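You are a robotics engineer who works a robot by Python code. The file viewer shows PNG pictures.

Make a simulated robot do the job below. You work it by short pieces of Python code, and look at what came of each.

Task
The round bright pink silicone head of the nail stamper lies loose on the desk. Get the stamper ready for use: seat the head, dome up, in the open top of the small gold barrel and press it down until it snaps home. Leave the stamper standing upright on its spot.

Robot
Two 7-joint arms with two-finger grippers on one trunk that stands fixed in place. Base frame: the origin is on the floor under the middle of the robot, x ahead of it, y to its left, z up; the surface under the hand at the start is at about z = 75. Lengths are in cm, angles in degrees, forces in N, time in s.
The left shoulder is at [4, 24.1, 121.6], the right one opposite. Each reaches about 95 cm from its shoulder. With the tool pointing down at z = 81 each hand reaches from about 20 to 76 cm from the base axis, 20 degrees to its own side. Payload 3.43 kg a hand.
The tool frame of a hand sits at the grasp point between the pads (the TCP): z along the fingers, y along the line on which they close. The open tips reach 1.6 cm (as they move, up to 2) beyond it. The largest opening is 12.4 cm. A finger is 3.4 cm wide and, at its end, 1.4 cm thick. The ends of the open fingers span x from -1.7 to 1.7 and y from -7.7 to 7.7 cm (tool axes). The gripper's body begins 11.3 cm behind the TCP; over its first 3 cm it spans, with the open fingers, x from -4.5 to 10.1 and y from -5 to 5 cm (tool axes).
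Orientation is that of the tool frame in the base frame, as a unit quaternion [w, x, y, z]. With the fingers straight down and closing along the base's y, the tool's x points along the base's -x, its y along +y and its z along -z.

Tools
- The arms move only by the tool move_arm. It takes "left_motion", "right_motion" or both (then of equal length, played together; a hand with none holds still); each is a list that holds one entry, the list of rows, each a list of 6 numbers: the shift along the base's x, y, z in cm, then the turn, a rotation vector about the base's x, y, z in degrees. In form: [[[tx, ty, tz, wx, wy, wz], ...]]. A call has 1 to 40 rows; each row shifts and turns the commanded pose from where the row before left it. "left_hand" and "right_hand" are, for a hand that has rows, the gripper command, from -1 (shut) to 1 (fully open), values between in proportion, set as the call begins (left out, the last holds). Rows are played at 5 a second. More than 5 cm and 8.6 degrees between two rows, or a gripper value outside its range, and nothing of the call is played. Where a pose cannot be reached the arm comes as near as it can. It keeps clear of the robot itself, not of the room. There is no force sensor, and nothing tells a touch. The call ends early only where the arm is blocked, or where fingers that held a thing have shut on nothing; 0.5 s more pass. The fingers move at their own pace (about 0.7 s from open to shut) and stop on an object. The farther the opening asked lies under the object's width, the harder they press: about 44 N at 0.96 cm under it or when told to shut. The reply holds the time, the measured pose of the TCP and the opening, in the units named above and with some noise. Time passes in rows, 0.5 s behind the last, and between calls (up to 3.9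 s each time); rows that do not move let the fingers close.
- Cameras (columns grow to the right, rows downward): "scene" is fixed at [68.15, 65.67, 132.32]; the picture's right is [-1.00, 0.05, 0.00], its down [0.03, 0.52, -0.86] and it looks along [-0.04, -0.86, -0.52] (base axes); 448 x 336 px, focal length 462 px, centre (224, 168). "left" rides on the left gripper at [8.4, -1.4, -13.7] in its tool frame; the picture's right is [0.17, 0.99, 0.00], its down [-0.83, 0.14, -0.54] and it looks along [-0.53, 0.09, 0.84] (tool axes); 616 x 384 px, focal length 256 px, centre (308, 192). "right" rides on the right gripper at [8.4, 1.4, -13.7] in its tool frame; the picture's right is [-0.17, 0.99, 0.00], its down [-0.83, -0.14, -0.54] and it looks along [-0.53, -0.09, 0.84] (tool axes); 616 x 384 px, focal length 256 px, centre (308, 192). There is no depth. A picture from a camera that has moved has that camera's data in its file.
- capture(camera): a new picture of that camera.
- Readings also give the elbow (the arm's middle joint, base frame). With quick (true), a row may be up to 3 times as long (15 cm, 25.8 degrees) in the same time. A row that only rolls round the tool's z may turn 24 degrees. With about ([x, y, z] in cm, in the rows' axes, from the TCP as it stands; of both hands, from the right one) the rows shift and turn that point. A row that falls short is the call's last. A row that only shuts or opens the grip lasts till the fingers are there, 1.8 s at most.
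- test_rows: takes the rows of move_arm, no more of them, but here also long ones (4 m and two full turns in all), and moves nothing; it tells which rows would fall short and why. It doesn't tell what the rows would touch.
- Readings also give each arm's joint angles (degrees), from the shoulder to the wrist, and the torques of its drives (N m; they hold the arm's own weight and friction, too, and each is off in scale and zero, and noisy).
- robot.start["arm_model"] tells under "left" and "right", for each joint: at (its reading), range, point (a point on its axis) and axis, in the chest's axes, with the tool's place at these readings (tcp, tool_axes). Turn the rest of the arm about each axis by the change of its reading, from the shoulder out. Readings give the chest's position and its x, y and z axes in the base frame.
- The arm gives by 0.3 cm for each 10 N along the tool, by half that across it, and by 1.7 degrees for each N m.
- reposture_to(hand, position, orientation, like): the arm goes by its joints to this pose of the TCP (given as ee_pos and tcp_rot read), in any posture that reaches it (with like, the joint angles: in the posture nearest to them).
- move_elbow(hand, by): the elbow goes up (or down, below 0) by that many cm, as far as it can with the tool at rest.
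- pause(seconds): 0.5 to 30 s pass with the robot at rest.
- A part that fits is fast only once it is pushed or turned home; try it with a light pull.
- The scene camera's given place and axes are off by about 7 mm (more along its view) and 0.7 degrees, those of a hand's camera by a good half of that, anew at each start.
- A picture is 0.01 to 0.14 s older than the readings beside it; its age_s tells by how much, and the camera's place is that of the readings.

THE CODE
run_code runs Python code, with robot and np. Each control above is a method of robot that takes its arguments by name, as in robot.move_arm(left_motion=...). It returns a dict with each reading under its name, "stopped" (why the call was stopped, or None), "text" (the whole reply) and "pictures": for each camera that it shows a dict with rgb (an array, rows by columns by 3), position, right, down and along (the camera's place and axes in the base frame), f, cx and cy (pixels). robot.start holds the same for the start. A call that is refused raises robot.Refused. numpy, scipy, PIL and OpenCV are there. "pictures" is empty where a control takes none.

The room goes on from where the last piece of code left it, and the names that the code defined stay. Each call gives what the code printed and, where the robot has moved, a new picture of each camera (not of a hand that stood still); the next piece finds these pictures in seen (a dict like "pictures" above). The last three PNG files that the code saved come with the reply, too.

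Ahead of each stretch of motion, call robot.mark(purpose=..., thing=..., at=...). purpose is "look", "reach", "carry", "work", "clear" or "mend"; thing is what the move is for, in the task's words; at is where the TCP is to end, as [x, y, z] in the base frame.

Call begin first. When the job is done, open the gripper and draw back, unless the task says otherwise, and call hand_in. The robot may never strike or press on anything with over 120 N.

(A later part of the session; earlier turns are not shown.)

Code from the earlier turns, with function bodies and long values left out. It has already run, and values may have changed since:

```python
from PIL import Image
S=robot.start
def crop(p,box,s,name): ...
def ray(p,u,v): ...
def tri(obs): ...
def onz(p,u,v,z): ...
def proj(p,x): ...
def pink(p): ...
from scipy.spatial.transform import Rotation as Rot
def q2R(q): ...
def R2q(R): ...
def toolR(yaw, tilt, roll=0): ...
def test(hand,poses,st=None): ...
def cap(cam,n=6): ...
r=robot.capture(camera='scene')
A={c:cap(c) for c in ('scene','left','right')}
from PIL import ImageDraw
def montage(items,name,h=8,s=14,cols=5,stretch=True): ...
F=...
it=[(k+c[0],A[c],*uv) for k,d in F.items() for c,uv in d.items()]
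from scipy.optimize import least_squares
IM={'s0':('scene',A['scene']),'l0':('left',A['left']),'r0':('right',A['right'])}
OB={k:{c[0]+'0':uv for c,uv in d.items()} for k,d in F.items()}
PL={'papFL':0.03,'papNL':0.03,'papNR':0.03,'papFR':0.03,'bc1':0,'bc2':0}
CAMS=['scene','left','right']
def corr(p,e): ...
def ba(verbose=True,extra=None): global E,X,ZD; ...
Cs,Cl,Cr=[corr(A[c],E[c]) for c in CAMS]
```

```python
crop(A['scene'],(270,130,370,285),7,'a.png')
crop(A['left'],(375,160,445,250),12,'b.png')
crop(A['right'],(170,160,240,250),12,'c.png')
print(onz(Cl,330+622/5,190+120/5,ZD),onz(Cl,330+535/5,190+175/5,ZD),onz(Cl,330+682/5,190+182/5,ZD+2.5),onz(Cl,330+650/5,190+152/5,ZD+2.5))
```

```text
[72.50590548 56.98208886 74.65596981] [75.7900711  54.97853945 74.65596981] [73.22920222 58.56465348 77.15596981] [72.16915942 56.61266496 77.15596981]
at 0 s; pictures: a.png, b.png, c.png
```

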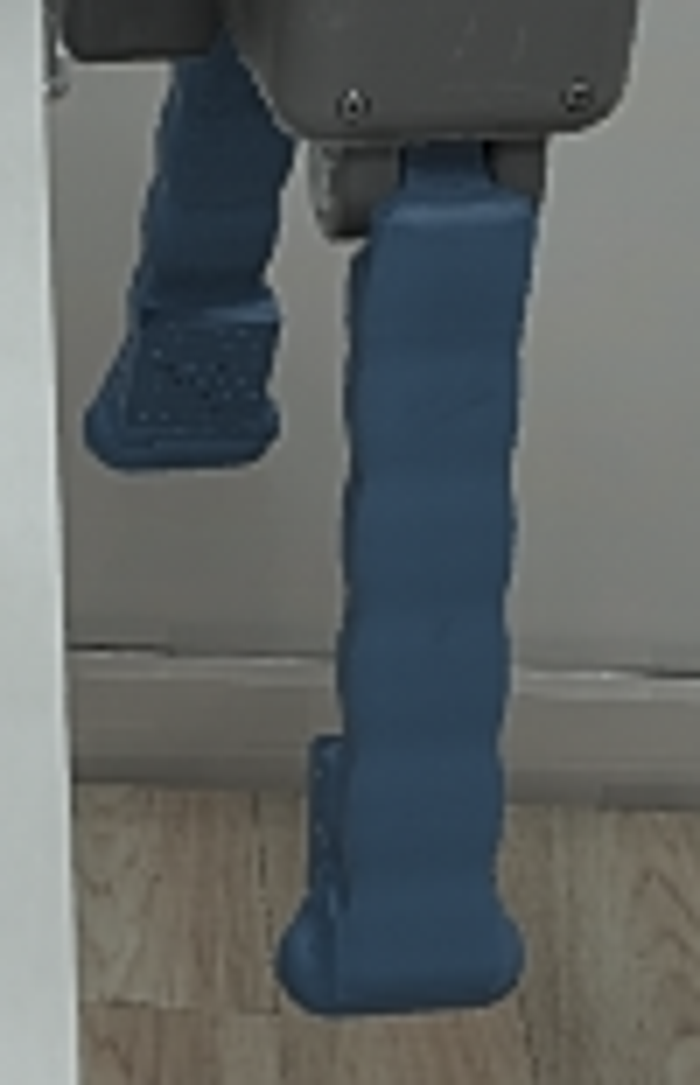

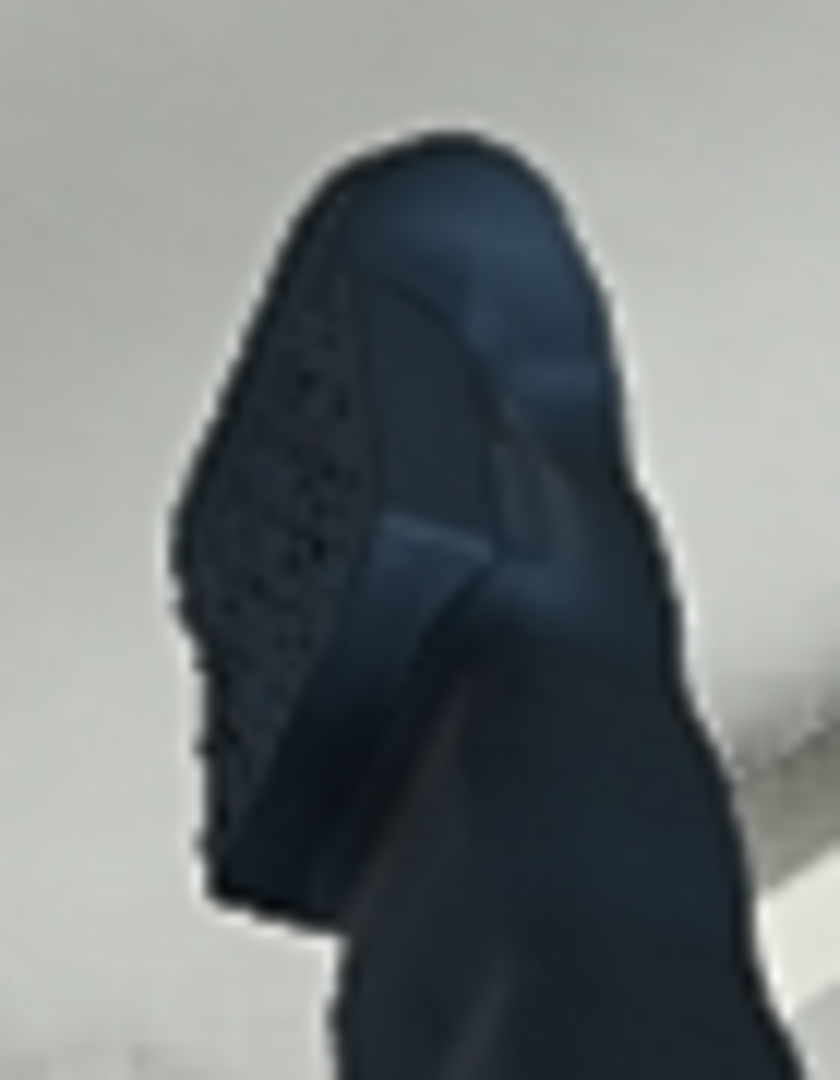

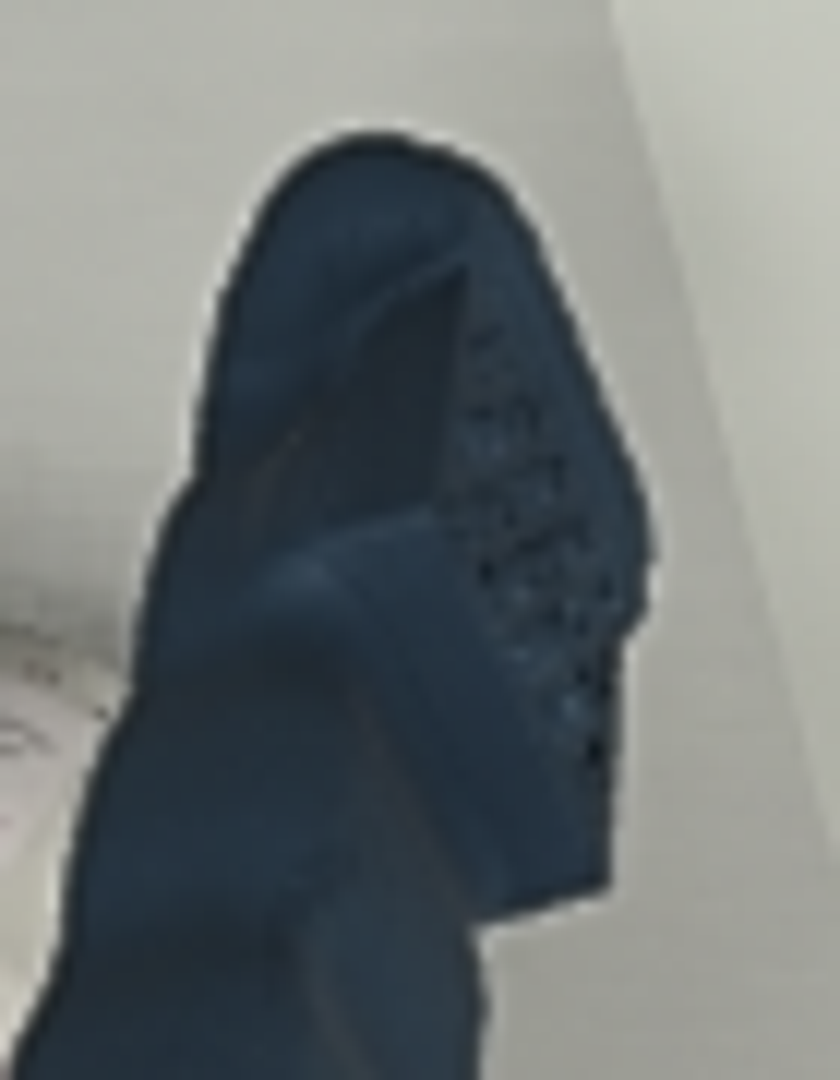

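```python
SH={'right':np.array([4.03,-24.17,121.54]),'left':np.array([4.03,24.08,121.54])}
d2r=np.pi/180
def wr(hand,p,R): return np.linalg.norm(np.array(p)-R.apply([0,0,24.5])-SH[hand])
def botframe(H,pit):
    a=np.array([np.cos(H*d2r)*np.cos(pit*d2r),np.sin(H*d2r)*np.cos(pit*d2r),-np.sin(pit*d2r)])
    n=np.array([-np.sin(H*d2r),np.cos(H*d2r),0]);up=np.cross(a,n);return a,n,up
def tool_from_bottle(endc,H,pit,al,psi,top_tool,L=8.05):
    a,n,up=botframe(H,pit);m=np.cos(psi*d2r)*up+np.sin(psi*d2r)*n
    z=a*np.cos(al*d2r)-m*np.sin(al*d2r);x=a*np.sin(al*d2r)+m*np.cos(al*d2r)
    R=Rot.from_matrix(np.array([x,np.cross(z,x),z]).T)
    return endc-a*L-R.apply(top_tool),R
def pusher(b,H,pit,mg,side=1,gap=0,zc=0.3):
    a,n,up=botframe(H,pit);ah=np.array([a[0],a[1],0]);ah/=np.linalg.norm(ah)
    low=np.array([b[0],b[1],ZD+zc])-side*n*(1.45+1.125+gap)+ah*mg
    return low+up*1.125
def sim(al,psi,pit,mg=0.2,W=69.9,pr=False,top=(-0.1,0,0.15)):
    b=X['bar'][:2].copy();out=[]
    for i in range(26):
        Hs=[H for H in np.arange(14,100,1.) if wr('right',*tool_from_bottle(pusher(b,H,pit,mg),H,pit,al,psi,top))<W]
        if not Hs: break
        H=max(Hs);out.append((b.round(1).tolist(),H));b=b+0.5*np.array([-np.sin(H*d2r),np.cos(H*d2r)])
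    return out
for pit in (15,20,28):
  for al in (20,25,30,35,40):
    for psi in (60,75,90):
        o=sim(al,psi,pit)
        if len(o)>24: print(pit,al,psi,o[0][1],o[8],o[16],o[24])
```

```text
15 20 60 29.0 ([89.0, 1.7], np.float64(41.0)) ([86.2, 4.4], np.float64(51.0)) ([82.9, 6.7], np.float64(61.0))
20 20 60 30.0 ([89.0, 1.6], np.float64(43.0)) ([86.0, 4.3], np.float64(53.0)) ([82.7, 6.5], np.float64(63.0))
20 20 75 29.0 ([89.0, 1.6], np.float64(43.0)) ([86.0, 4.3], np.float64(54.0)) ([82.6, 6.4], np.float64(63.0))
at 0 s; pictures: none, as the robot has not moved
```

```python
for pit,psi in ((22,78),(26,90),(30,90)):
  for al in (15,20,25,30):
    for mg in (0,-0.3):
        o=sim(al,psi,pit,mg=mg,W=69.95,top=(0,0,0.45))
        if len(o)>24: print(pit,al,psi,mg,o[0][1],*[(a,int(b)) for a,b in o[4::4]])
from scipy.spatial.transform import Slerp
CMD={h:(np.array(S[h+'_ee_pos'],float),q2R(S[h+'_tcp_rot'])) for h in ('left','right')}
def rows_of(hand,poses):
    p,R=CMD[hand];rows=[]
    for p2,R2 in poses:
        rows.append([float(v) for v in list(np.array(p2)-p)+list((R2*R.inv()).as_rotvec(degrees=True))]);p=np.array(p2);R=R2
    return rows
def tst(hand,poses): return robot.test_rows(**{hand+'_motion':[rows_of(hand,poses)]})['text']
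def ease(n,a=0.25):
    t=(np.arange(n)+.5)/n;v=np.minimum(1,np.minimum(t,1-t)/a);return np.cumsum(v)/v.sum()
preL=np.array([62.5,9.3,84.0])
for sg in (1,-1):
    ps=[(CMD['left'][0]*(1-s)+preL*s,toolR(2.7*(1-s)-14*s,46*s,sg*180*s)) for s in ease(32)]
    print(sg,tst('left',ps))
print((toolR(2.7,0)*CMD['left'][1].inv()).as_rotvec(degrees=True))
```

```text
22 15 78 0 34.0 ([90.1, 0.0], 39) ([88.8, 1.5], 44) ([87.4, 2.9], 48) ([85.9, 4.2], 53) ([84.3, 5.4], 57) ([82.5, 6.4], 62)
22 15 78 -0.3 36.0 ([90.1, -0.0], 40) ([88.8, 1.5], 45) ([87.3, 2.8], 50) ([85.7, 4.1], 54) ([84.1, 5.2], 58) ([82.4, 6.2], 63)
22 20 78 0 36.0 ([90.1, -0.0], 42) ([88.7, 1.4], 48) ([87.2, 2.7], 53) ([85.5, 3.8], 58) ([83.8, 4.9], 62) ([82.0, 5.7], 67)
22 20 78 -0.3 38.0 ([90.0, -0.1], 44) ([88.6, 1.3], 49) ([87.1, 2.6], 54) ([85.4, 3.7], 59) ([83.7, 4.7], 63) ([81.9, 5.6], 68)
22 25 78 0 37.0 ([90.0, -0.1], 45) ([88.6, 1.3], 51) ([87.0, 2.5], 57) ([85.3, 3.5], 62) ([83.5, 4.4], 67) ([81.6, 5.1], 72)
22 25 78 -0.3 39.0 ([90.0, -0.1], 46) ([88.5, 1.2], 52) ([86.9, 2.4], 58) ([85.1, 3.4], 63) ([83.3, 4.2], 68) ([81.5, 4.9], 72)
22 30 78 -0.3 39.0 ([90.0, -0.1], 48) ([88.4, 1.1], 55) ([86.7, 2.2], 61) ([84.9, 3.1], 67) ([83.1, 3.8], 72) ([81.2, 4.4], 77)
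26 15 90 0 34.0 ([90.1, 0.0], 39) ([88.8, 1.5], 44) ([87.4, 2.9], 49) ([85.8, 4.2], 54) ([84.2, 5.3], 58) ([82.5, 6.3], 62)
26 15 90 -0.3 36.0 ([90.1, -0.0], 41) ([88.7, 1.4], 46) ([87.3, 2.8], 50) ([85.7, 4.0], 55) ([84.0, 5.1], 59) ([82.3, 6.1], 63)
26 20 90 0 36.0 ([90.1, -0.0], 42) ([88.7, 1.4], 48) ([87.2, 2.7], 53) ([85.5, 3.8], 58) ([83.8, 4.8], 63) ([82.0, 5.7], 67)
26 20 90 -0.3 38.0 ([90.0, -0.1], 44) ([88.6, 1.3], 49) ([87.1, 2.6], 54) ([85.4, 3.7], 59) ([83.6, 4.7], 64) ([81.8, 5.5], 68)
26 25 90 0 36.0 ([90.1, -0.1], 44) ([88.6, 1.3], 51) ([87.0, 2.5], 57) ([85.3, 3.5], 62) ([83.5, 4.4], 67) ([81.6, 5.1], 72)
26 25 90 -0.3 39.0 ([90.0, -0.1], 46) ([88.5, 1.2], 52) ([86.9, 2.4], 58) ([85.1, 3.4], 63) ([83.3, 4.2], 68) ([81.4, 4.9], 73)
30 15 90 0 34.0 ([90.1, 0.0], 39) ([88.8, 1.5], 44) ([87.4, 2.9], 49) ([85.8, 4.1], 54) ([84.2, 5.3], 59) ([82.4, 6.2], 64)
30 15 90 -0.3 35.0 ([90.1, -0.0], 41) ([88.8, 1.4], 46) ([87.3, 2.8], 51) ([85.7, 4.0], 55) ([84.0, 5.1], 60) ([82.3, 6.1], 64)
30 20 90 0 35.0 ([90.1, -0.0], 42) ([88.7, 1.4], 48) ([87.2, 2.7], 54) ([85.5, 3.8], 59) ([83.8, 4.8], 64) ([81.9, 5.6], 69)
30 20 90 -0.3 38.0 ([90.0, -0.1], 44) ([88.6, 1.3], 50) ([87.0, 2.5], 55) ([85.4, 3.6], 60) ([83.6, 4.6], 65) ([81.8, 5.4], 70)
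30 25 90 0 35.0 ([90.1, -0.1], 45) ([88.6, 1.3], 51) ([87.0, 2.5], 58) ([85.3, 3.5], 63) ([83.4, 4.3], 69) ([81.6, 5.0], 74)
30 25 90 -0.3 39.0 ([90.0, -0.1], 47) ([88.5, 1.2], 53) ([86.8, 2.3], 59) ([85.1, 3.3], 64) ([83.2, 4.1], 70) ([81.3, 4.7], 74)
1 every row is in reach
-1 left hand would fall short: row 23, 24, 25, 26, 27, 28, 29 (row 23: the arm would meet the robot's body; short by 0.4 cm and 3.0 degrees; another posture of the arm reaches the last pose)
[ 0.          0.         -0.04966956]
at 0 s; pictures: scene
```

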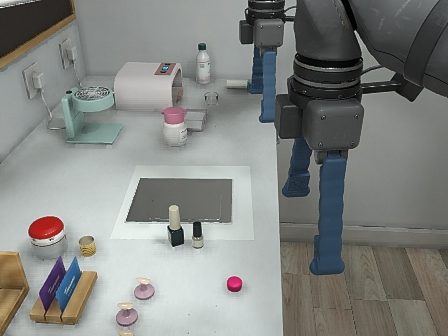

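```python
AL,PSI,PIT=27,80,23
TOP=np.array([0,0,0.4])
Rg=toolR(13,AL);pg=X['cap']-Rg.apply(TOP)
preR=pg-Rg.apply([0,0,6])
o=sim(AL,PSI,PIT,mg=-0.2,W=69.95,top=TOP)
print([(a,int(b)) for a,b in o[::3]])
sw=[tool_from_bottle(pusher(b,H,PIT,-0.2),H,PIT,AL,PSI,TOP) for b,H in o[::3]]
H0=o[0][1]
hov=tool_from_bottle(pusher(X['bar'],H0,PIT,-0.2,gap=1.2,zc=3),H0,PIT,AL,PSI,TOP)
low=tool_from_bottle(pusher(X['bar'],H0,PIT,-0.4,gap=0.5),H0,PIT,AL,PSI,TOP)
ps=[(preR,Rg),(pg,Rg),(pg+[0,0,3],Rg),hov,low]+sw
for p,R in ps: print(p.round(1),R.apply([0,0,1]).round(2),round(wr('right',p,R),2))
print(tst('right',ps))
```

```text
[([91.3, -1.6], 38), ([90.4, -0.5], 44), ([89.3, 0.6], 50), ([88.1, 1.5], 54), ([86.9, 2.4], 59), ([85.6, 3.1], 63), ([84.2, 3.8], 67), ([82.8, 4.3], 70), ([81.4, 4.8], 74)]
[72.2 -4.2 88.4] [ 0.44  0.1  -0.89] 61.02
[74.9 -3.6 83.1] [ 0.44  0.1  -0.89] 64.85
[74.9 -3.6 86.1] [ 0.44  0.1  -0.89] 64.15
[87.6 -9.1 82. ] [ 0.9   0.13 -0.42] 69.22
[87.  -8.6 79.3] [ 0.9   0.13 -0.42] 69.96
[86.9 -8.1 79.3] [ 0.9   0.13 -0.42] 69.91
[86.7 -7.4 79.3] [ 0.88  0.23 -0.42] 69.87
[86.3 -6.7 79.3] [ 0.85  0.32 -0.42] 69.95
[85.6 -6.  79.3] [ 0.83  0.38 -0.42] 69.77
[85.1 -5.3 79.3] [ 0.79  0.45 -0.42] 69.94
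[84.3 -4.7 79.3] [ 0.76  0.5  -0.42] 69.91
[83.5 -4.  79.3] [ 0.72  0.55 -0.42] 69.88
[82.5 -3.6 79.3] [ 0.69  0.59 -0.42] 69.62
[81.6 -3.1 79.3] [ 0.65  0.64 -0.42] 69.74
every row is in reach
at 0 s; pictures: scene
```

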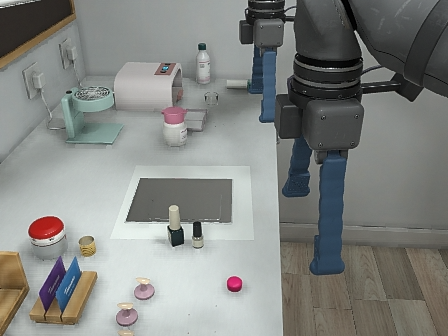

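```python
LAST={}
def line(a,b,n=None,v=2.5,w=6.0,acc=0.25):
    (p0,R0),(p1,R1)=a,b
    ang=np.degrees((R1*R0.inv()).magnitude());d=np.linalg.norm(np.array(p1)-p0)
    n=n or int(max(2,np.ceil(max(d/v,ang/w)/(1-acc))))
    rv=(R1*R0.inv()).as_rotvec()
    return [(p0+(np.array(p1)-p0)*s,Rot.from_rotvec(rv*s)*R0) for s in ease(n,acc)]
def go(hand,poses,width=None):
    kw={hand+'_motion':[rows_of(hand,poses)]}
    if width is not None: kw[hand+'_hand']=float(np.clip(width/6.2-1,-1,1))
    r=robot.move_arm(**kw);LAST.update(r)
    CMD[hand]=(np.array(poses[-1][0],float),poses[-1][1])
    ep=np.array(r[hand+'_ee_pos'])-CMD[hand][0];er=(q2R(r[hand+'_tcp_rot'])*CMD[hand][1].inv()).as_rotvec(degrees=True)
    print('t',r['time'],'stopped',r['stopped'],'pos',r[hand+'_ee_pos'],'err',ep.round(2),er.round(2),'w',r[hand+'_gripper_width'])
    print('  q',r[hand+'_joint angles'],'tq',r[hand+'_joint torques'],'elbow',r[hand+'_elbow'])
    return r
def L(p): return [round(float(v),1) for v in p]
robot.mark(purpose='reach',thing='nail polish bottle, borrowed to draw the out-of-reach gold barrel nearer',at=L(pg))
r=go('right',line(CMD['right'],(preR,Rg)),width=5.0)
IM['r1']=('right',cap('right'));crop(IM['r1'][1],(0,0,616,384),2,'a.png')
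```

```text
t 2.9 stopped None pos [72.3, -4.24, 88.44] err [ 0.08 -0.07  0.03] [-0.02  0.24 -0.25] w 4.98
  q [80.8, 16.4, -93.5, 69.6, 84.2, -72.8, 67.9] tq [26.76, -0.82, 8.7, 1.2, -0.42, 0.35, -0.01] elbow [39.47, -31.4, 115.66]
at 3 s; pictures: scene, right, a.png
```

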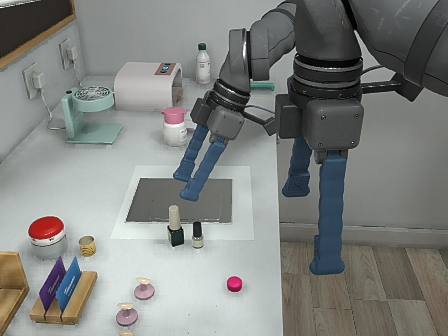

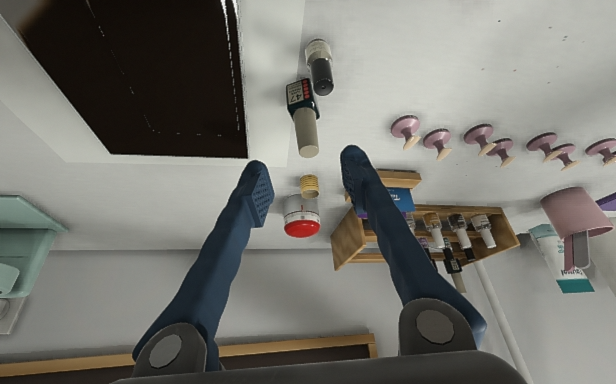

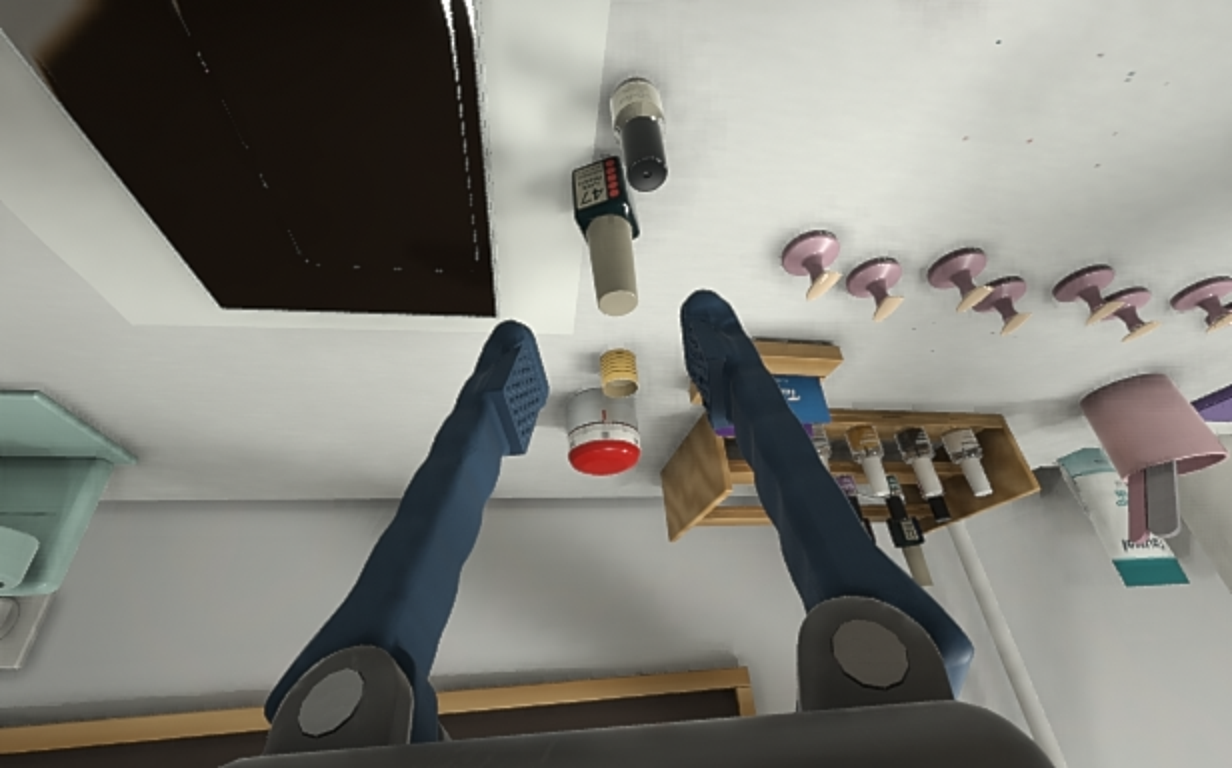

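```python
def C(i): return corr(IM[i][1],E[IM[i][0]])
p=C('r1')
it=[(k,p,*proj(p,X[k])) for k in ('papFL','papFR','plFL','plFR','bar','cap','mini','bc2')]
montage(it,'a.png',h=12,s=12,cols=4)
crop(p,(275,70,335,165),11,'b.png')
IM['s1']=('scene',cap('scene'));crop(IM['s1'][1],(160,140,230,215),14,'c.png')
```

```text
at 3 s; pictures: a.png, b.png, c.png
```

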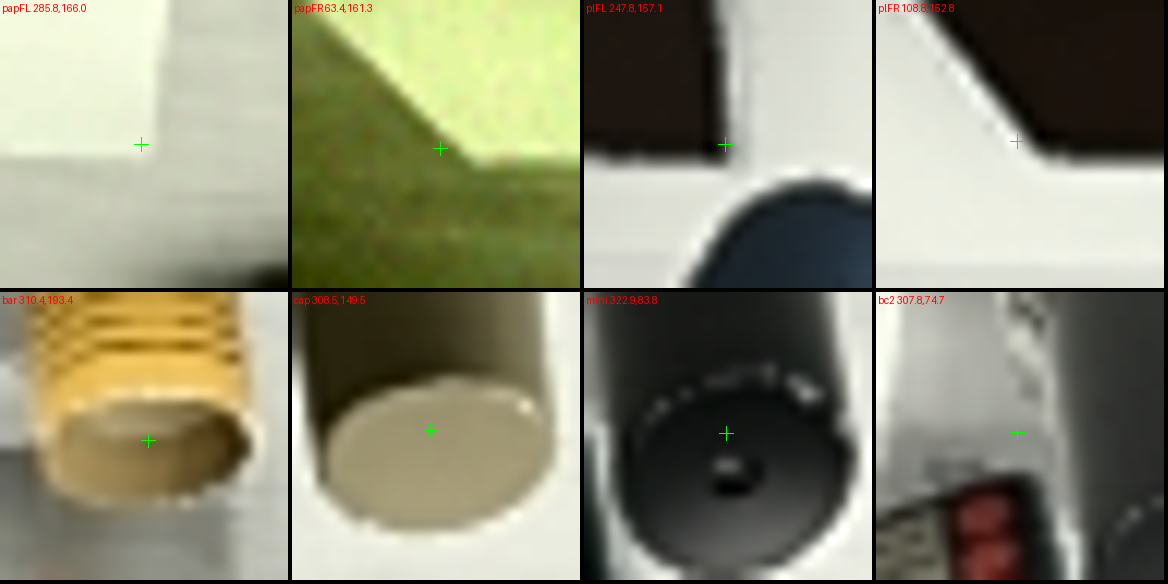

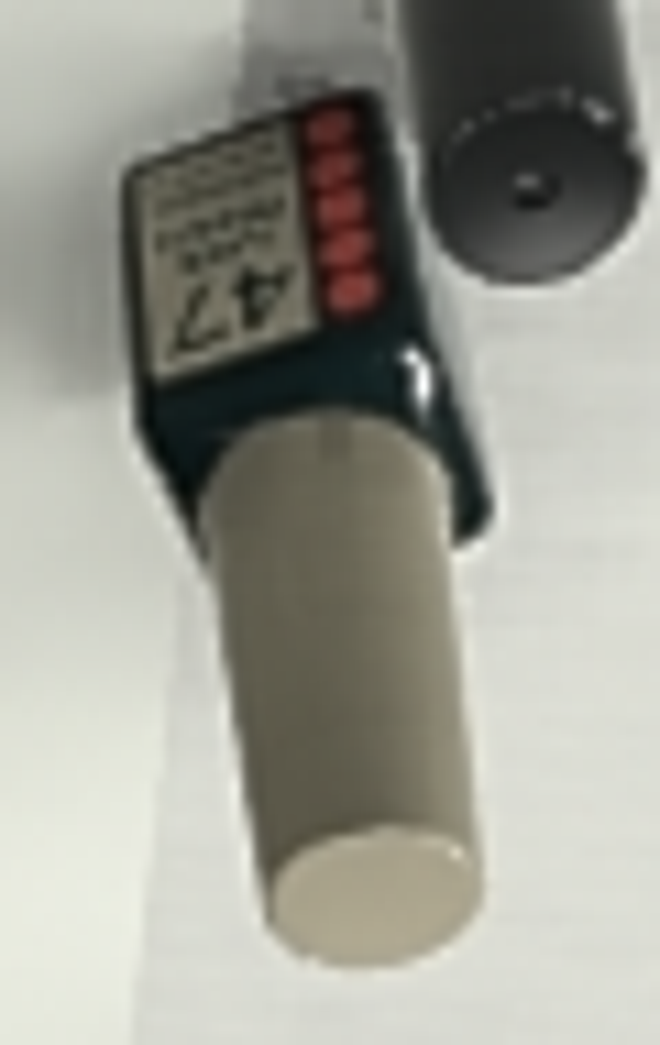

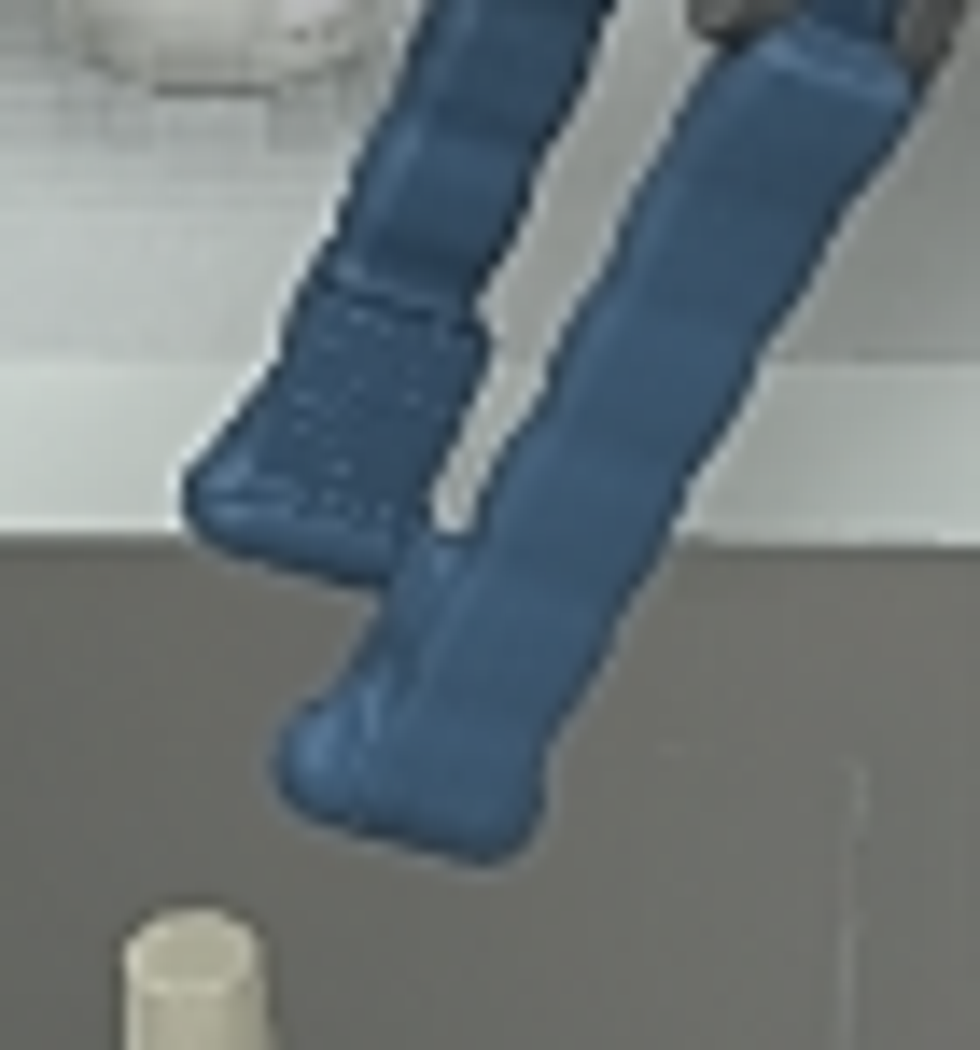

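```python
def rd(it,pts,h,s,cols):
    W=2*h*s+4;o={}
    for i,((k,p,u,v),xy) in enumerate(zip(it,pts)):
        if xy is None: continue
        o[k]=(int(round(u))-h+(xy[0]-(i%cols)*W)/s,int(round(v))-h+(xy[1]-(i//cols)*W)/s)
    return o
for k,uv in rd(it,[(154,157),(474,166),(728,162),(1042,162),(148,450),(440,455),(735,478),(1036,470)],12,12,4).items(): OB[k]['r1']=uv
OB['bc3']={'r1':(275+118/11,70+168/11)};PL['bc3']=0
OB['mini']['s0']=OB['mini']['s0'][:2]+(0.8,)
ba()
crop(IM['r1'][1],(230,150,290,235),12,'a.png');
def cropg(p,box,s,name,g=0.6):
    q=dict(p);q['rgb']=255*(np.asarray(p['rgb'])/255.)**g;crop(q,box,s,name)
cropg(IM['r1'][1],(230,150,290,235),12,'a.png');cropg(IM['r1'][1],(330,140,390,225),12,'b.png');cropg(IM['r0'][1],(385,130,445,215),12,'c.png')
```

```text
cost 9.9 desk 74.93 0.2
scene [-0.48 -0.26 -0.36  0.17 -0.51  0.21] [0.33 0.28 0.36 0.16 0.18 0.16]
left [ 0.07  0.04 -0.51  0.11  0.11 -0.12] [0.19 0.18 0.19 0.18 0.19 0.18]
right [ 0.11  0.05 -0.61  0.03 -0.17  0.09] [0.21 0.17 0.13 0.16 0.16 0.13]
papFL [88.07 -5.19 74.96] [0.25 0.24 0.2 ]
papNL [60.15 -3.33 74.95] [0.18 0.22 0.21]
papNR [ 58.28 -31.25  74.96] [0.2  0.28 0.21]
papFR [ 86.35 -33.26  74.96] [0.22 0.34 0.21]
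plFL [ 85.67 -10.31  75.17] [0.23 0.25 0.21]
plNL [64.19 -8.8  75.1 ] [0.19 0.29 0.28]
plNR [ 63.01 -25.22  75.11] [0.19 0.27 0.26]
plFR [ 84.55 -26.88  75.15] [0.23 0.31 0.23]
bar [91.45 -1.65 77.61] [0.25 0.24 0.2 ]
cap [75.07 -3.51 82.99] [0.2  0.22 0.18]
head [64.67  8.76 75.57] [0.18 0.21 0.21]
mini [70.96 -2.46 79.96] [0.19 0.21 0.19]
bc1 [75.69 -2.18 74.93] [0.21 0.23 0.21]
bc2 [73.64 -3.01 74.94] [0.19 0.22 0.2 ]
bc3 [74.53 -5.28 74.93] [0.2  0.23 0.21]
[]
at 3 s; pictures: a.png, b.png, c.png
```

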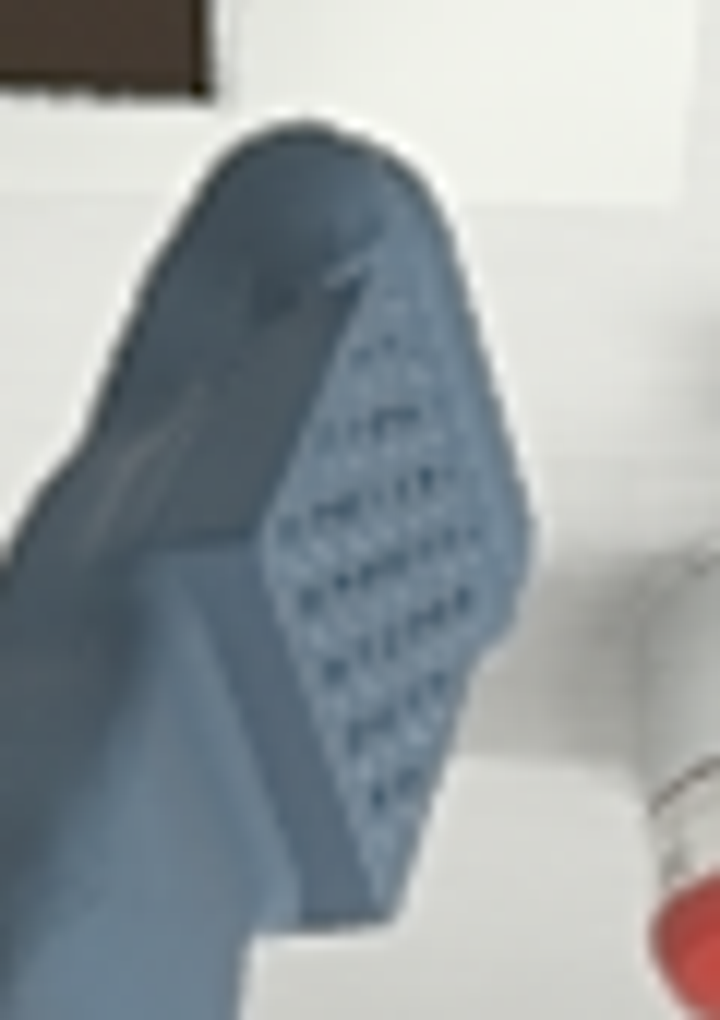

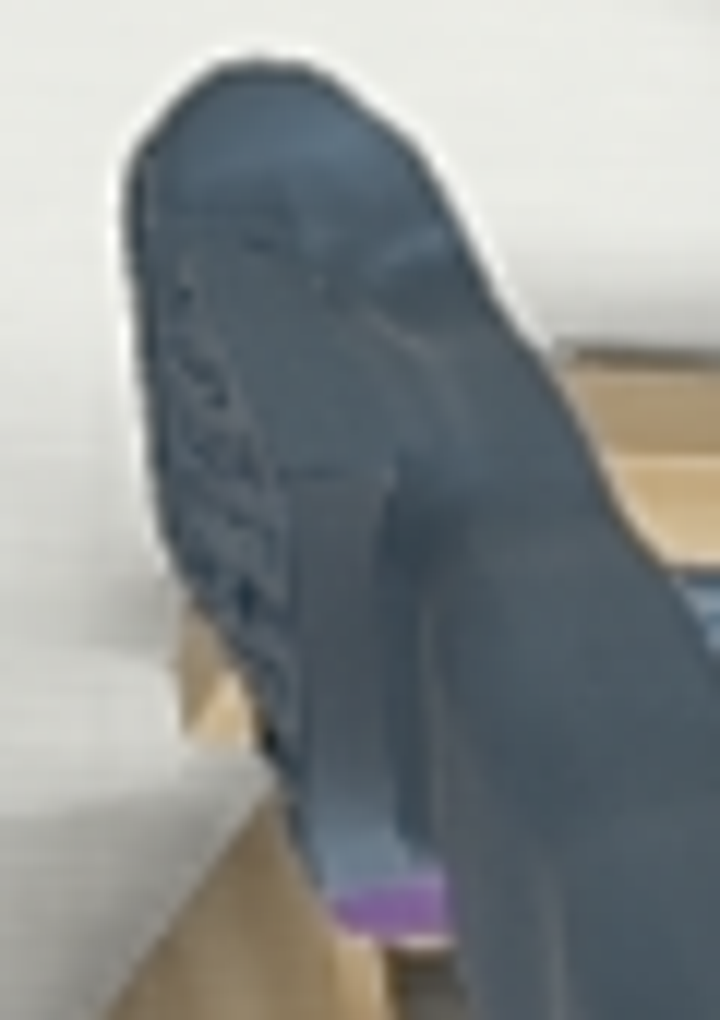

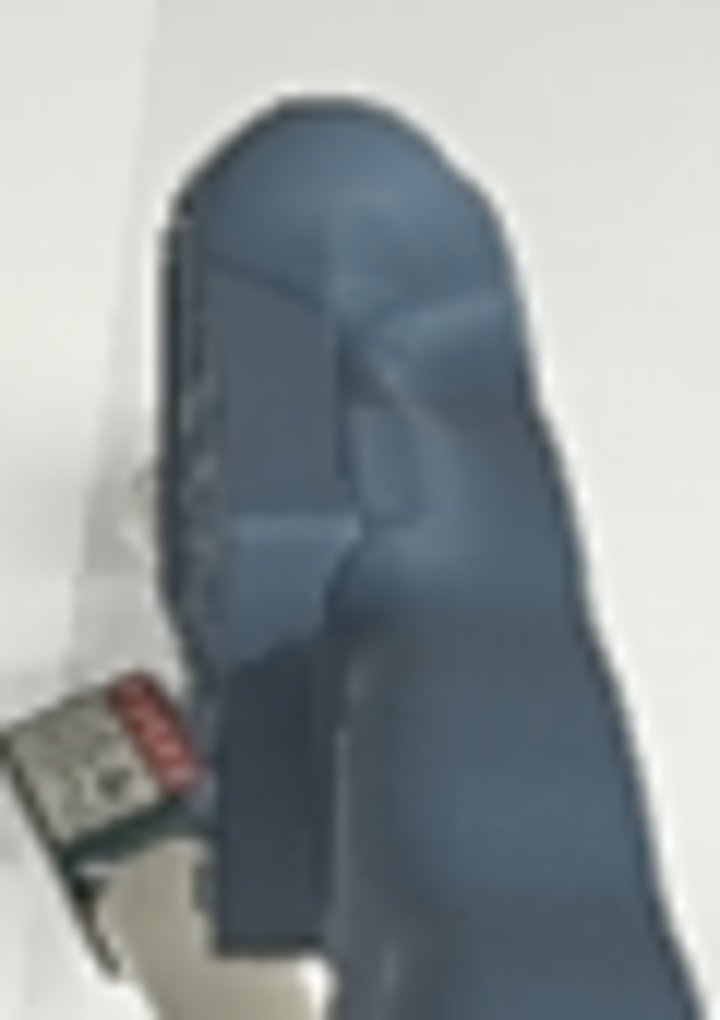

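```python
def pose(st,h): return (np.array(st[h+'_ee_pos'],float),q2R(st[h+'_tcp_rot']))
TP={'r0':pose(S,'right'),'l0':pose(S,'left'),'r1':pose(LAST,'right')}
def cp(x,y,s,o): return (o[0]+x/s,o[1]+y/s)
# (image, toolpose, sx, sy, uv) per opening
PADS={'open':[('r0','r0',1,-1,cp(435,512,12,(170,160))),('r0','r0',-1,-1,cp(610,885,12,(170,160))),('r0','r0',1,1,cp(232,517,12,(385,130))),('r0','r0',-1,1,cp(218,952,12,(385,130))),
 ('l0','l0',1,1,cp(385,515,12,(375,160))),('l0','l0',-1,1,cp(212,895,12,(375,160))),('s0','l0',-1,-1,cp(140,322,7,(270,130))),('s0','l0',1,-1,cp(278,320,7,(270,130)))],
 'w5':[('r1','r1',1,-1,cp(262,540,12,(230,150))),('r1','r1',-1,-1,cp(392,920,12,(230,150))),('r1','r1',1,1,cp(285,478,12,(330,140))),('r1','r1',-1,1,cp(320,895,12,(330,140))),
 ('s1','r1',-1,-1,cp(325,288,14,(160,140))),('s1','r1',1,-1,cp(490,335,14,(160,140)))]}
PC={}
def padres(e,Cc,Xs,zd):
    r=[]
    for k,obs in PADS.items():
        Am=[];bm=[]
        for im,tp,sx,sy,uv in obs:
            o,d=ray(Cc[im],*uv);p0,R0=TP[tp];M=(np.eye(3)-np.outer(d,d))*Cc[im]['f']/np.linalg.norm(p0-o)/(0.8 if im[0]=='s' else 0.7)
            Am.append(M@R0.as_matrix()@np.diag([sx,sy,1]));bm.append(M@(o-p0))
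        Am=np.vstack(Am);bm=np.concatenate(bm);c=np.linalg.lstsq(Am,bm,rcond=None)[0];PC[k]=c;r+=list(Am@c-bm)
    return r
ba(extra=padres);print(PC)
def totool(im,tp,u,v):
    o,d=ray(C(im),u,v);p0,R0=TP[tp];return R0.inv().apply(o-p0),R0.inv().apply(d)
# pad +x edge of the -y finger, in the plane x = pad half width
for im,k,uv in (('r1','w5',cp(372,265,12,(230,150))),('r0','open',cp(468,262,12,(170,160)))):
    o,d=totool(im,im,*uv);print(k,o+d*(PC[k][0]-o[0])/d[0])
v=X['bc2']-X['bc3'];print('face heading',np.degrees(np.arctan2(v[1],v[0]))-90,np.linalg.norm(v))
```

```text
cost 13.5 desk 74.99 0.15
scene [-0.47 -0.32 -0.36  0.1  -0.57  0.22] [0.21 0.19 0.28 0.12 0.15 0.13]
left [ 0.05  0.16 -0.44  0.08  0.19 -0.06] [0.1  0.11 0.17 0.16 0.16 0.12]
right [ 0.21  0.17 -0.58  0.08 -0.08  0.14] [0.04 0.1  0.1  0.14 0.12 0.09]
papFL [88.13 -5.03 75.03] [0.14 0.07 0.15]
papNL [60.26 -3.17 75.01] [0.09 0.07 0.15]
papNR [ 58.37 -31.06  75.02] [0.11 0.1  0.15]
papFR [ 86.39 -33.06  75.02] [0.14 0.15 0.15]
plFL [ 85.73 -10.14  75.24] [0.14 0.08 0.16]
plNL [64.28 -8.62 75.18] [0.11 0.18 0.22]
plNR [ 63.11 -25.06  75.14] [0.11 0.1  0.21]
plFR [ 84.62 -26.72  75.2 ] [0.15 0.13 0.18]
bar [91.48 -1.5  77.69] [0.15 0.07 0.15]
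cap [75.14 -3.37 83.05] [0.09 0.04 0.13]
head [64.76  8.9  75.68] [0.09 0.08 0.16]
mini [71.04 -2.32 80.03] [0.1  0.04 0.15]
bc1 [75.76 -2.03 74.99] [0.11 0.08 0.15]
bc2 [73.71 -2.86 75.  ] [0.1  0.05 0.15]
bc3 [74.61 -5.13 74.99] [0.11 0.05 0.15]
[]
{'open': array([ 1.20439946,  5.55693002, -2.23968047]), 'w5': array([ 1.20747141,  2.91263484, -1.95860178])}
w5 [ 1.20747141 -2.79728328  0.76386291]
open [ 1.20439946 -6.23565648  0.25083079]
face heading 21.51238280620086 2.4355667692017664
at 3 s; pictures: none, as the robot has not moved
```

```python
TOP=np.array([0,0,0.35])
pg=X['cap']-Rg.apply(TOP)-np.array([0.08,-0.07,0.03])
robot.mark(purpose='reach',thing='nail polish bottle, borrowed to draw the out-of-reach gold barrel nearer',at=L(pg))
r=go('right',line(CMD['right'],(pg,Rg),v=1.6),width=3.6)
IM['r2']=('right',cap('right'));TP['r2']=pose(r,'right');IM['s2']=('scene',cap('scene'))
p=C('r2')
montage([(k,p,*proj(p,X[k])) for k in ('papFL','papFR','plFL','plFR','bar','cap','mini','bc2')],'a.png',h=18,s=8,cols=4)
crop(IM['s2'][1],(145,175,215,250),14,'c.png')
```

```text
t 4.4 stopped None pos [74.87, -3.34, 83.33] err [-0.04 -0.01 -0.01] [-0.02  0.24 -0.25] w 3.56
  q [75.9, 9.8, -92.5, 55.2, 81.8, -66.3, 58.8] tq [27.18, -1.71, 7.8, 1.36, -0.38, 0.44, -0.04] elbow [39.49, -27.23, 112.6]
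at 4 s; pictures: scene, right, a.png, c.png
```

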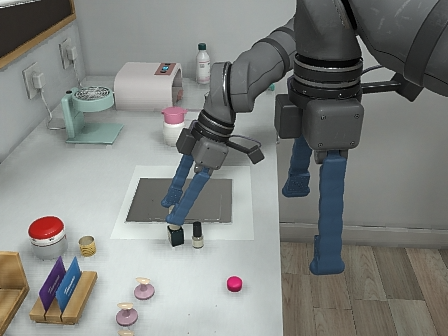

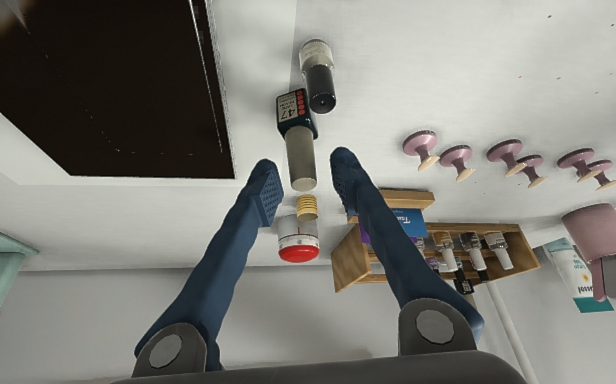

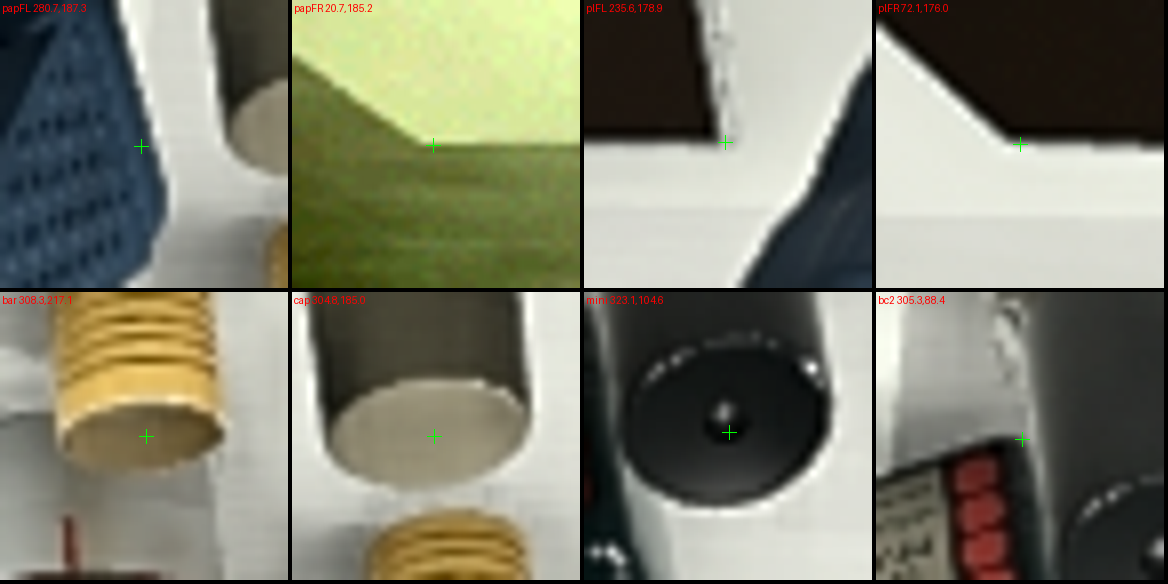

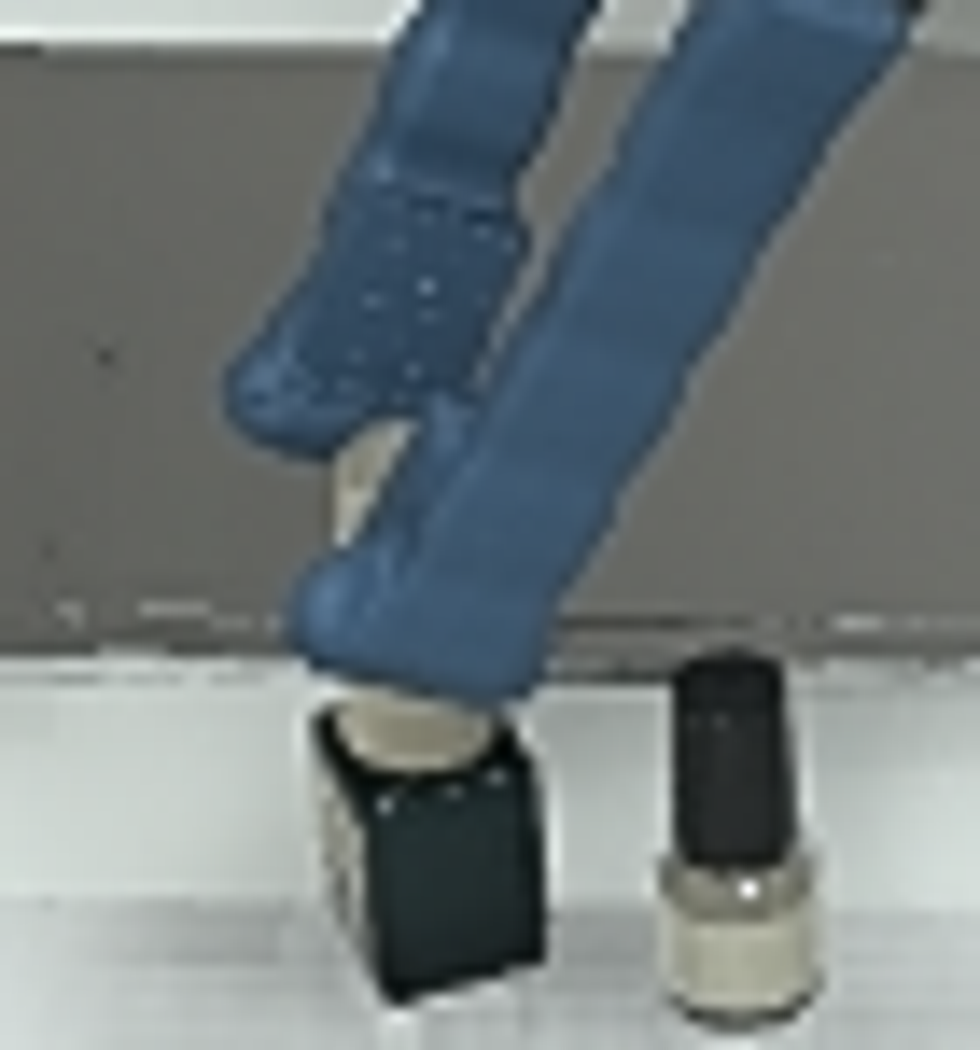

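```python
p=C('r2');it=[(k,p,*proj(p,X[k])) for k in ('papFL','papFR','plFL','plFR','bar','cap','mini','bc2')]
for k,uv in rd(it,[None,(426,144),(722,143),(1015,143),(141,436),(429,433),(726,423),(1020,432)],18,8,4).items(): OB[k]['r2']=uv
ba(verbose=False,extra=padres);print(ZD,X['bar'],X['cap'],E)
r=go('right',[CMD['right']],width=0)
IM['r3']=('right',cap('right'));TP['r3']=pose(r,'right');GRASP_R=CMD['right']
robot.mark(purpose='carry',thing='nail polish bottle, to the far side of the gold barrel',at=[87.0,-8.6,79.6])
r=go('right',line(CMD['right'],(pg+[0.3,-0.2,3],Rg),n=4))
IM['r4']=('right',cap('right'));TP['r4']=pose(r,'right')
def side(ims,box,s,name,g=1):
    out=[np.asarray(Image.fromarray((255*(np.asarray(IM[i][1]['rgb'])/255.)**g).astype(np.uint8)).crop(box).resize(((box[2]-box[0])*s,(box[3]-box[1])*s),Image.BICUBIC)) for i in ims]
    Image.fromarray(np.hstack(out)).save(name)
side(['r2','r3','r4'],(260,80,350,230),5,'a.png',0.8)
```

```text
75.07949085214919 [91.36400104 -1.57731931 77.72680534] [75.05800447 -3.40887415 83.12996617] {'scene': array([-0.53272545, -0.33773264, -0.23646568,  0.1372305 , -0.47884035,
        0.1839194 ]), 'left': array([ 0.05819323,  0.21957891, -0.51884254,  0.17876085,  0.14209   ,
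        0.00893779]), 'right': array([ 0.22839835,  0.26769945, -0.63802336,  0.2571865 , -0.14085897,
        0.13734309])}
t 5.1 stopped None pos [74.87, -3.34, 83.3] err [-0.04 -0.01 -0.04] [-0.02  0.24 -0.25] w 1.8
  q [75.9, 9.8, -92.5, 55.2, 81.8, -66.2, 58.7] tq [27.84, -1.98, 7.68, 1.12, -0.37, 0.31, -0.03] elbow [39.49, -27.23, 112.6]
t 6.8 stopped stopped in row 4 (right hand): the held thing left the tool; the commanded pose is now the measured one pos [75.11, -3.66, 86.32] err [-0.1  -0.13 -0.02] [ 0.01 -0.01 -0.24] w 0.0
  q [78.8, 10.9, -92.9, 57.2, 84.7, -68.5, 59.6] tq [28.91, -0.76, 7.66, 1.34, -0.26, 0.4, -0.06] elbow [39.9, -27.95, 114.39]
at 7 s; pictures: scene, right, a.png
```

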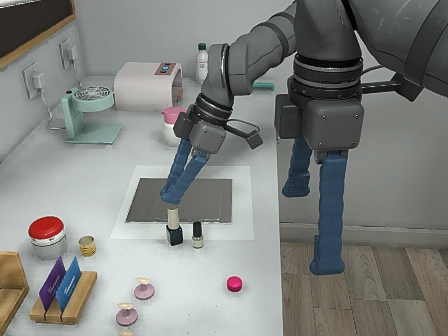

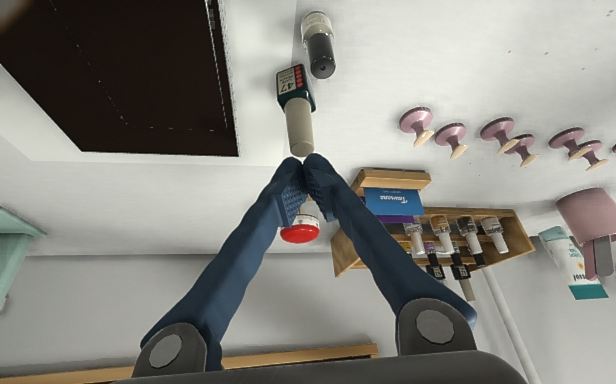

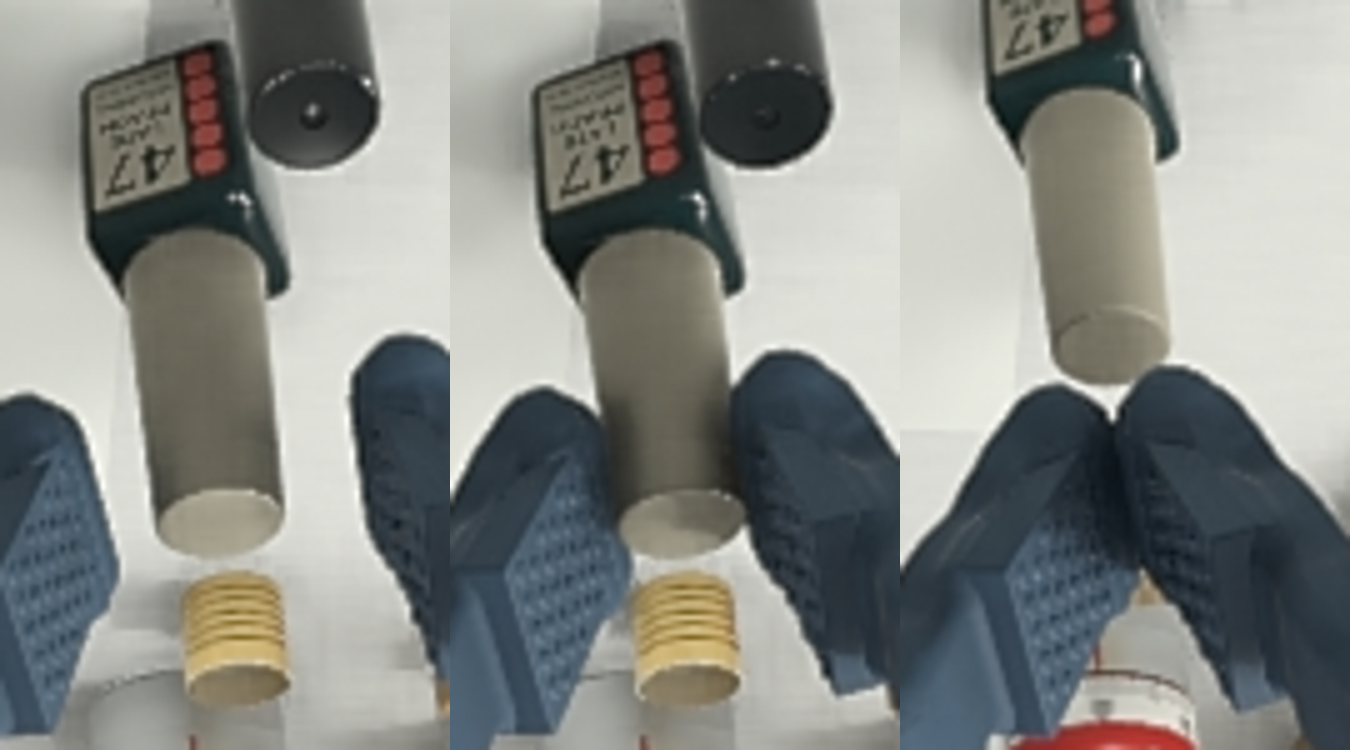

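```python
CMD['right']=pose(r,'right')
IM['s4']=('scene',cap('scene'))
side(['s0','s4'],(155,180,210,254),10,'a.png')
p=C('r4');it=[(k,p,*proj(p,X[k])) for k in ('papFL','papFR','plFL','plFR','bc3','cap','mini','bc2')]
montage(it,'b.png',h=18,s=8,cols=4)
side(['r3','r4'],(260,140,350,235),8,'c.png',0.6)
print(r['text'])
```

```text
time: 6.8
left_ee_pos: [57.25, 24.26, 100.89]
left_tcp_rot: [0.0, -0.024, 1.0, 0.0]
left_gripper_width: 12.41
left_joint angles: [81.9, 41.9, -72.1, 91.4, 130.2, -128.6, 96.7]
left_joint torques: [21.82, 0.01, 7.72, 1.19, 0.12, 0.07, 0.36]
left_elbow: [33.33, 46.34, 118.54]
right_ee_pos: [75.11, -3.66, 86.32]
right_tcp_rot: [0.232, -0.108, 0.966, 0.026]
right_gripper_width: 0.0
right_joint angles: [78.8, 10.9, -92.9, 57.2, 84.7, -68.5, 59.6]
right_joint torques: [28.91, -0.76, 7.66, 1.34, -0.26, 0.4, -0.06]
right_elbow: [39.9, -27.95, 114.39]
right joints allow a turn about the tool's z of: [110.0, -230.0]
chest position: [0.03, -0.04, 121.54]
chest axes: [[1.0, 0.0, 0.0], [0.0, 1.0, 0.0], [0.0, 0.0, 1.0]]
stopped in row 4 (right hand): the held thing left the tool; the commanded pose is now the measured one
at 7 s; pictures: a.png, b.png, c.png
```

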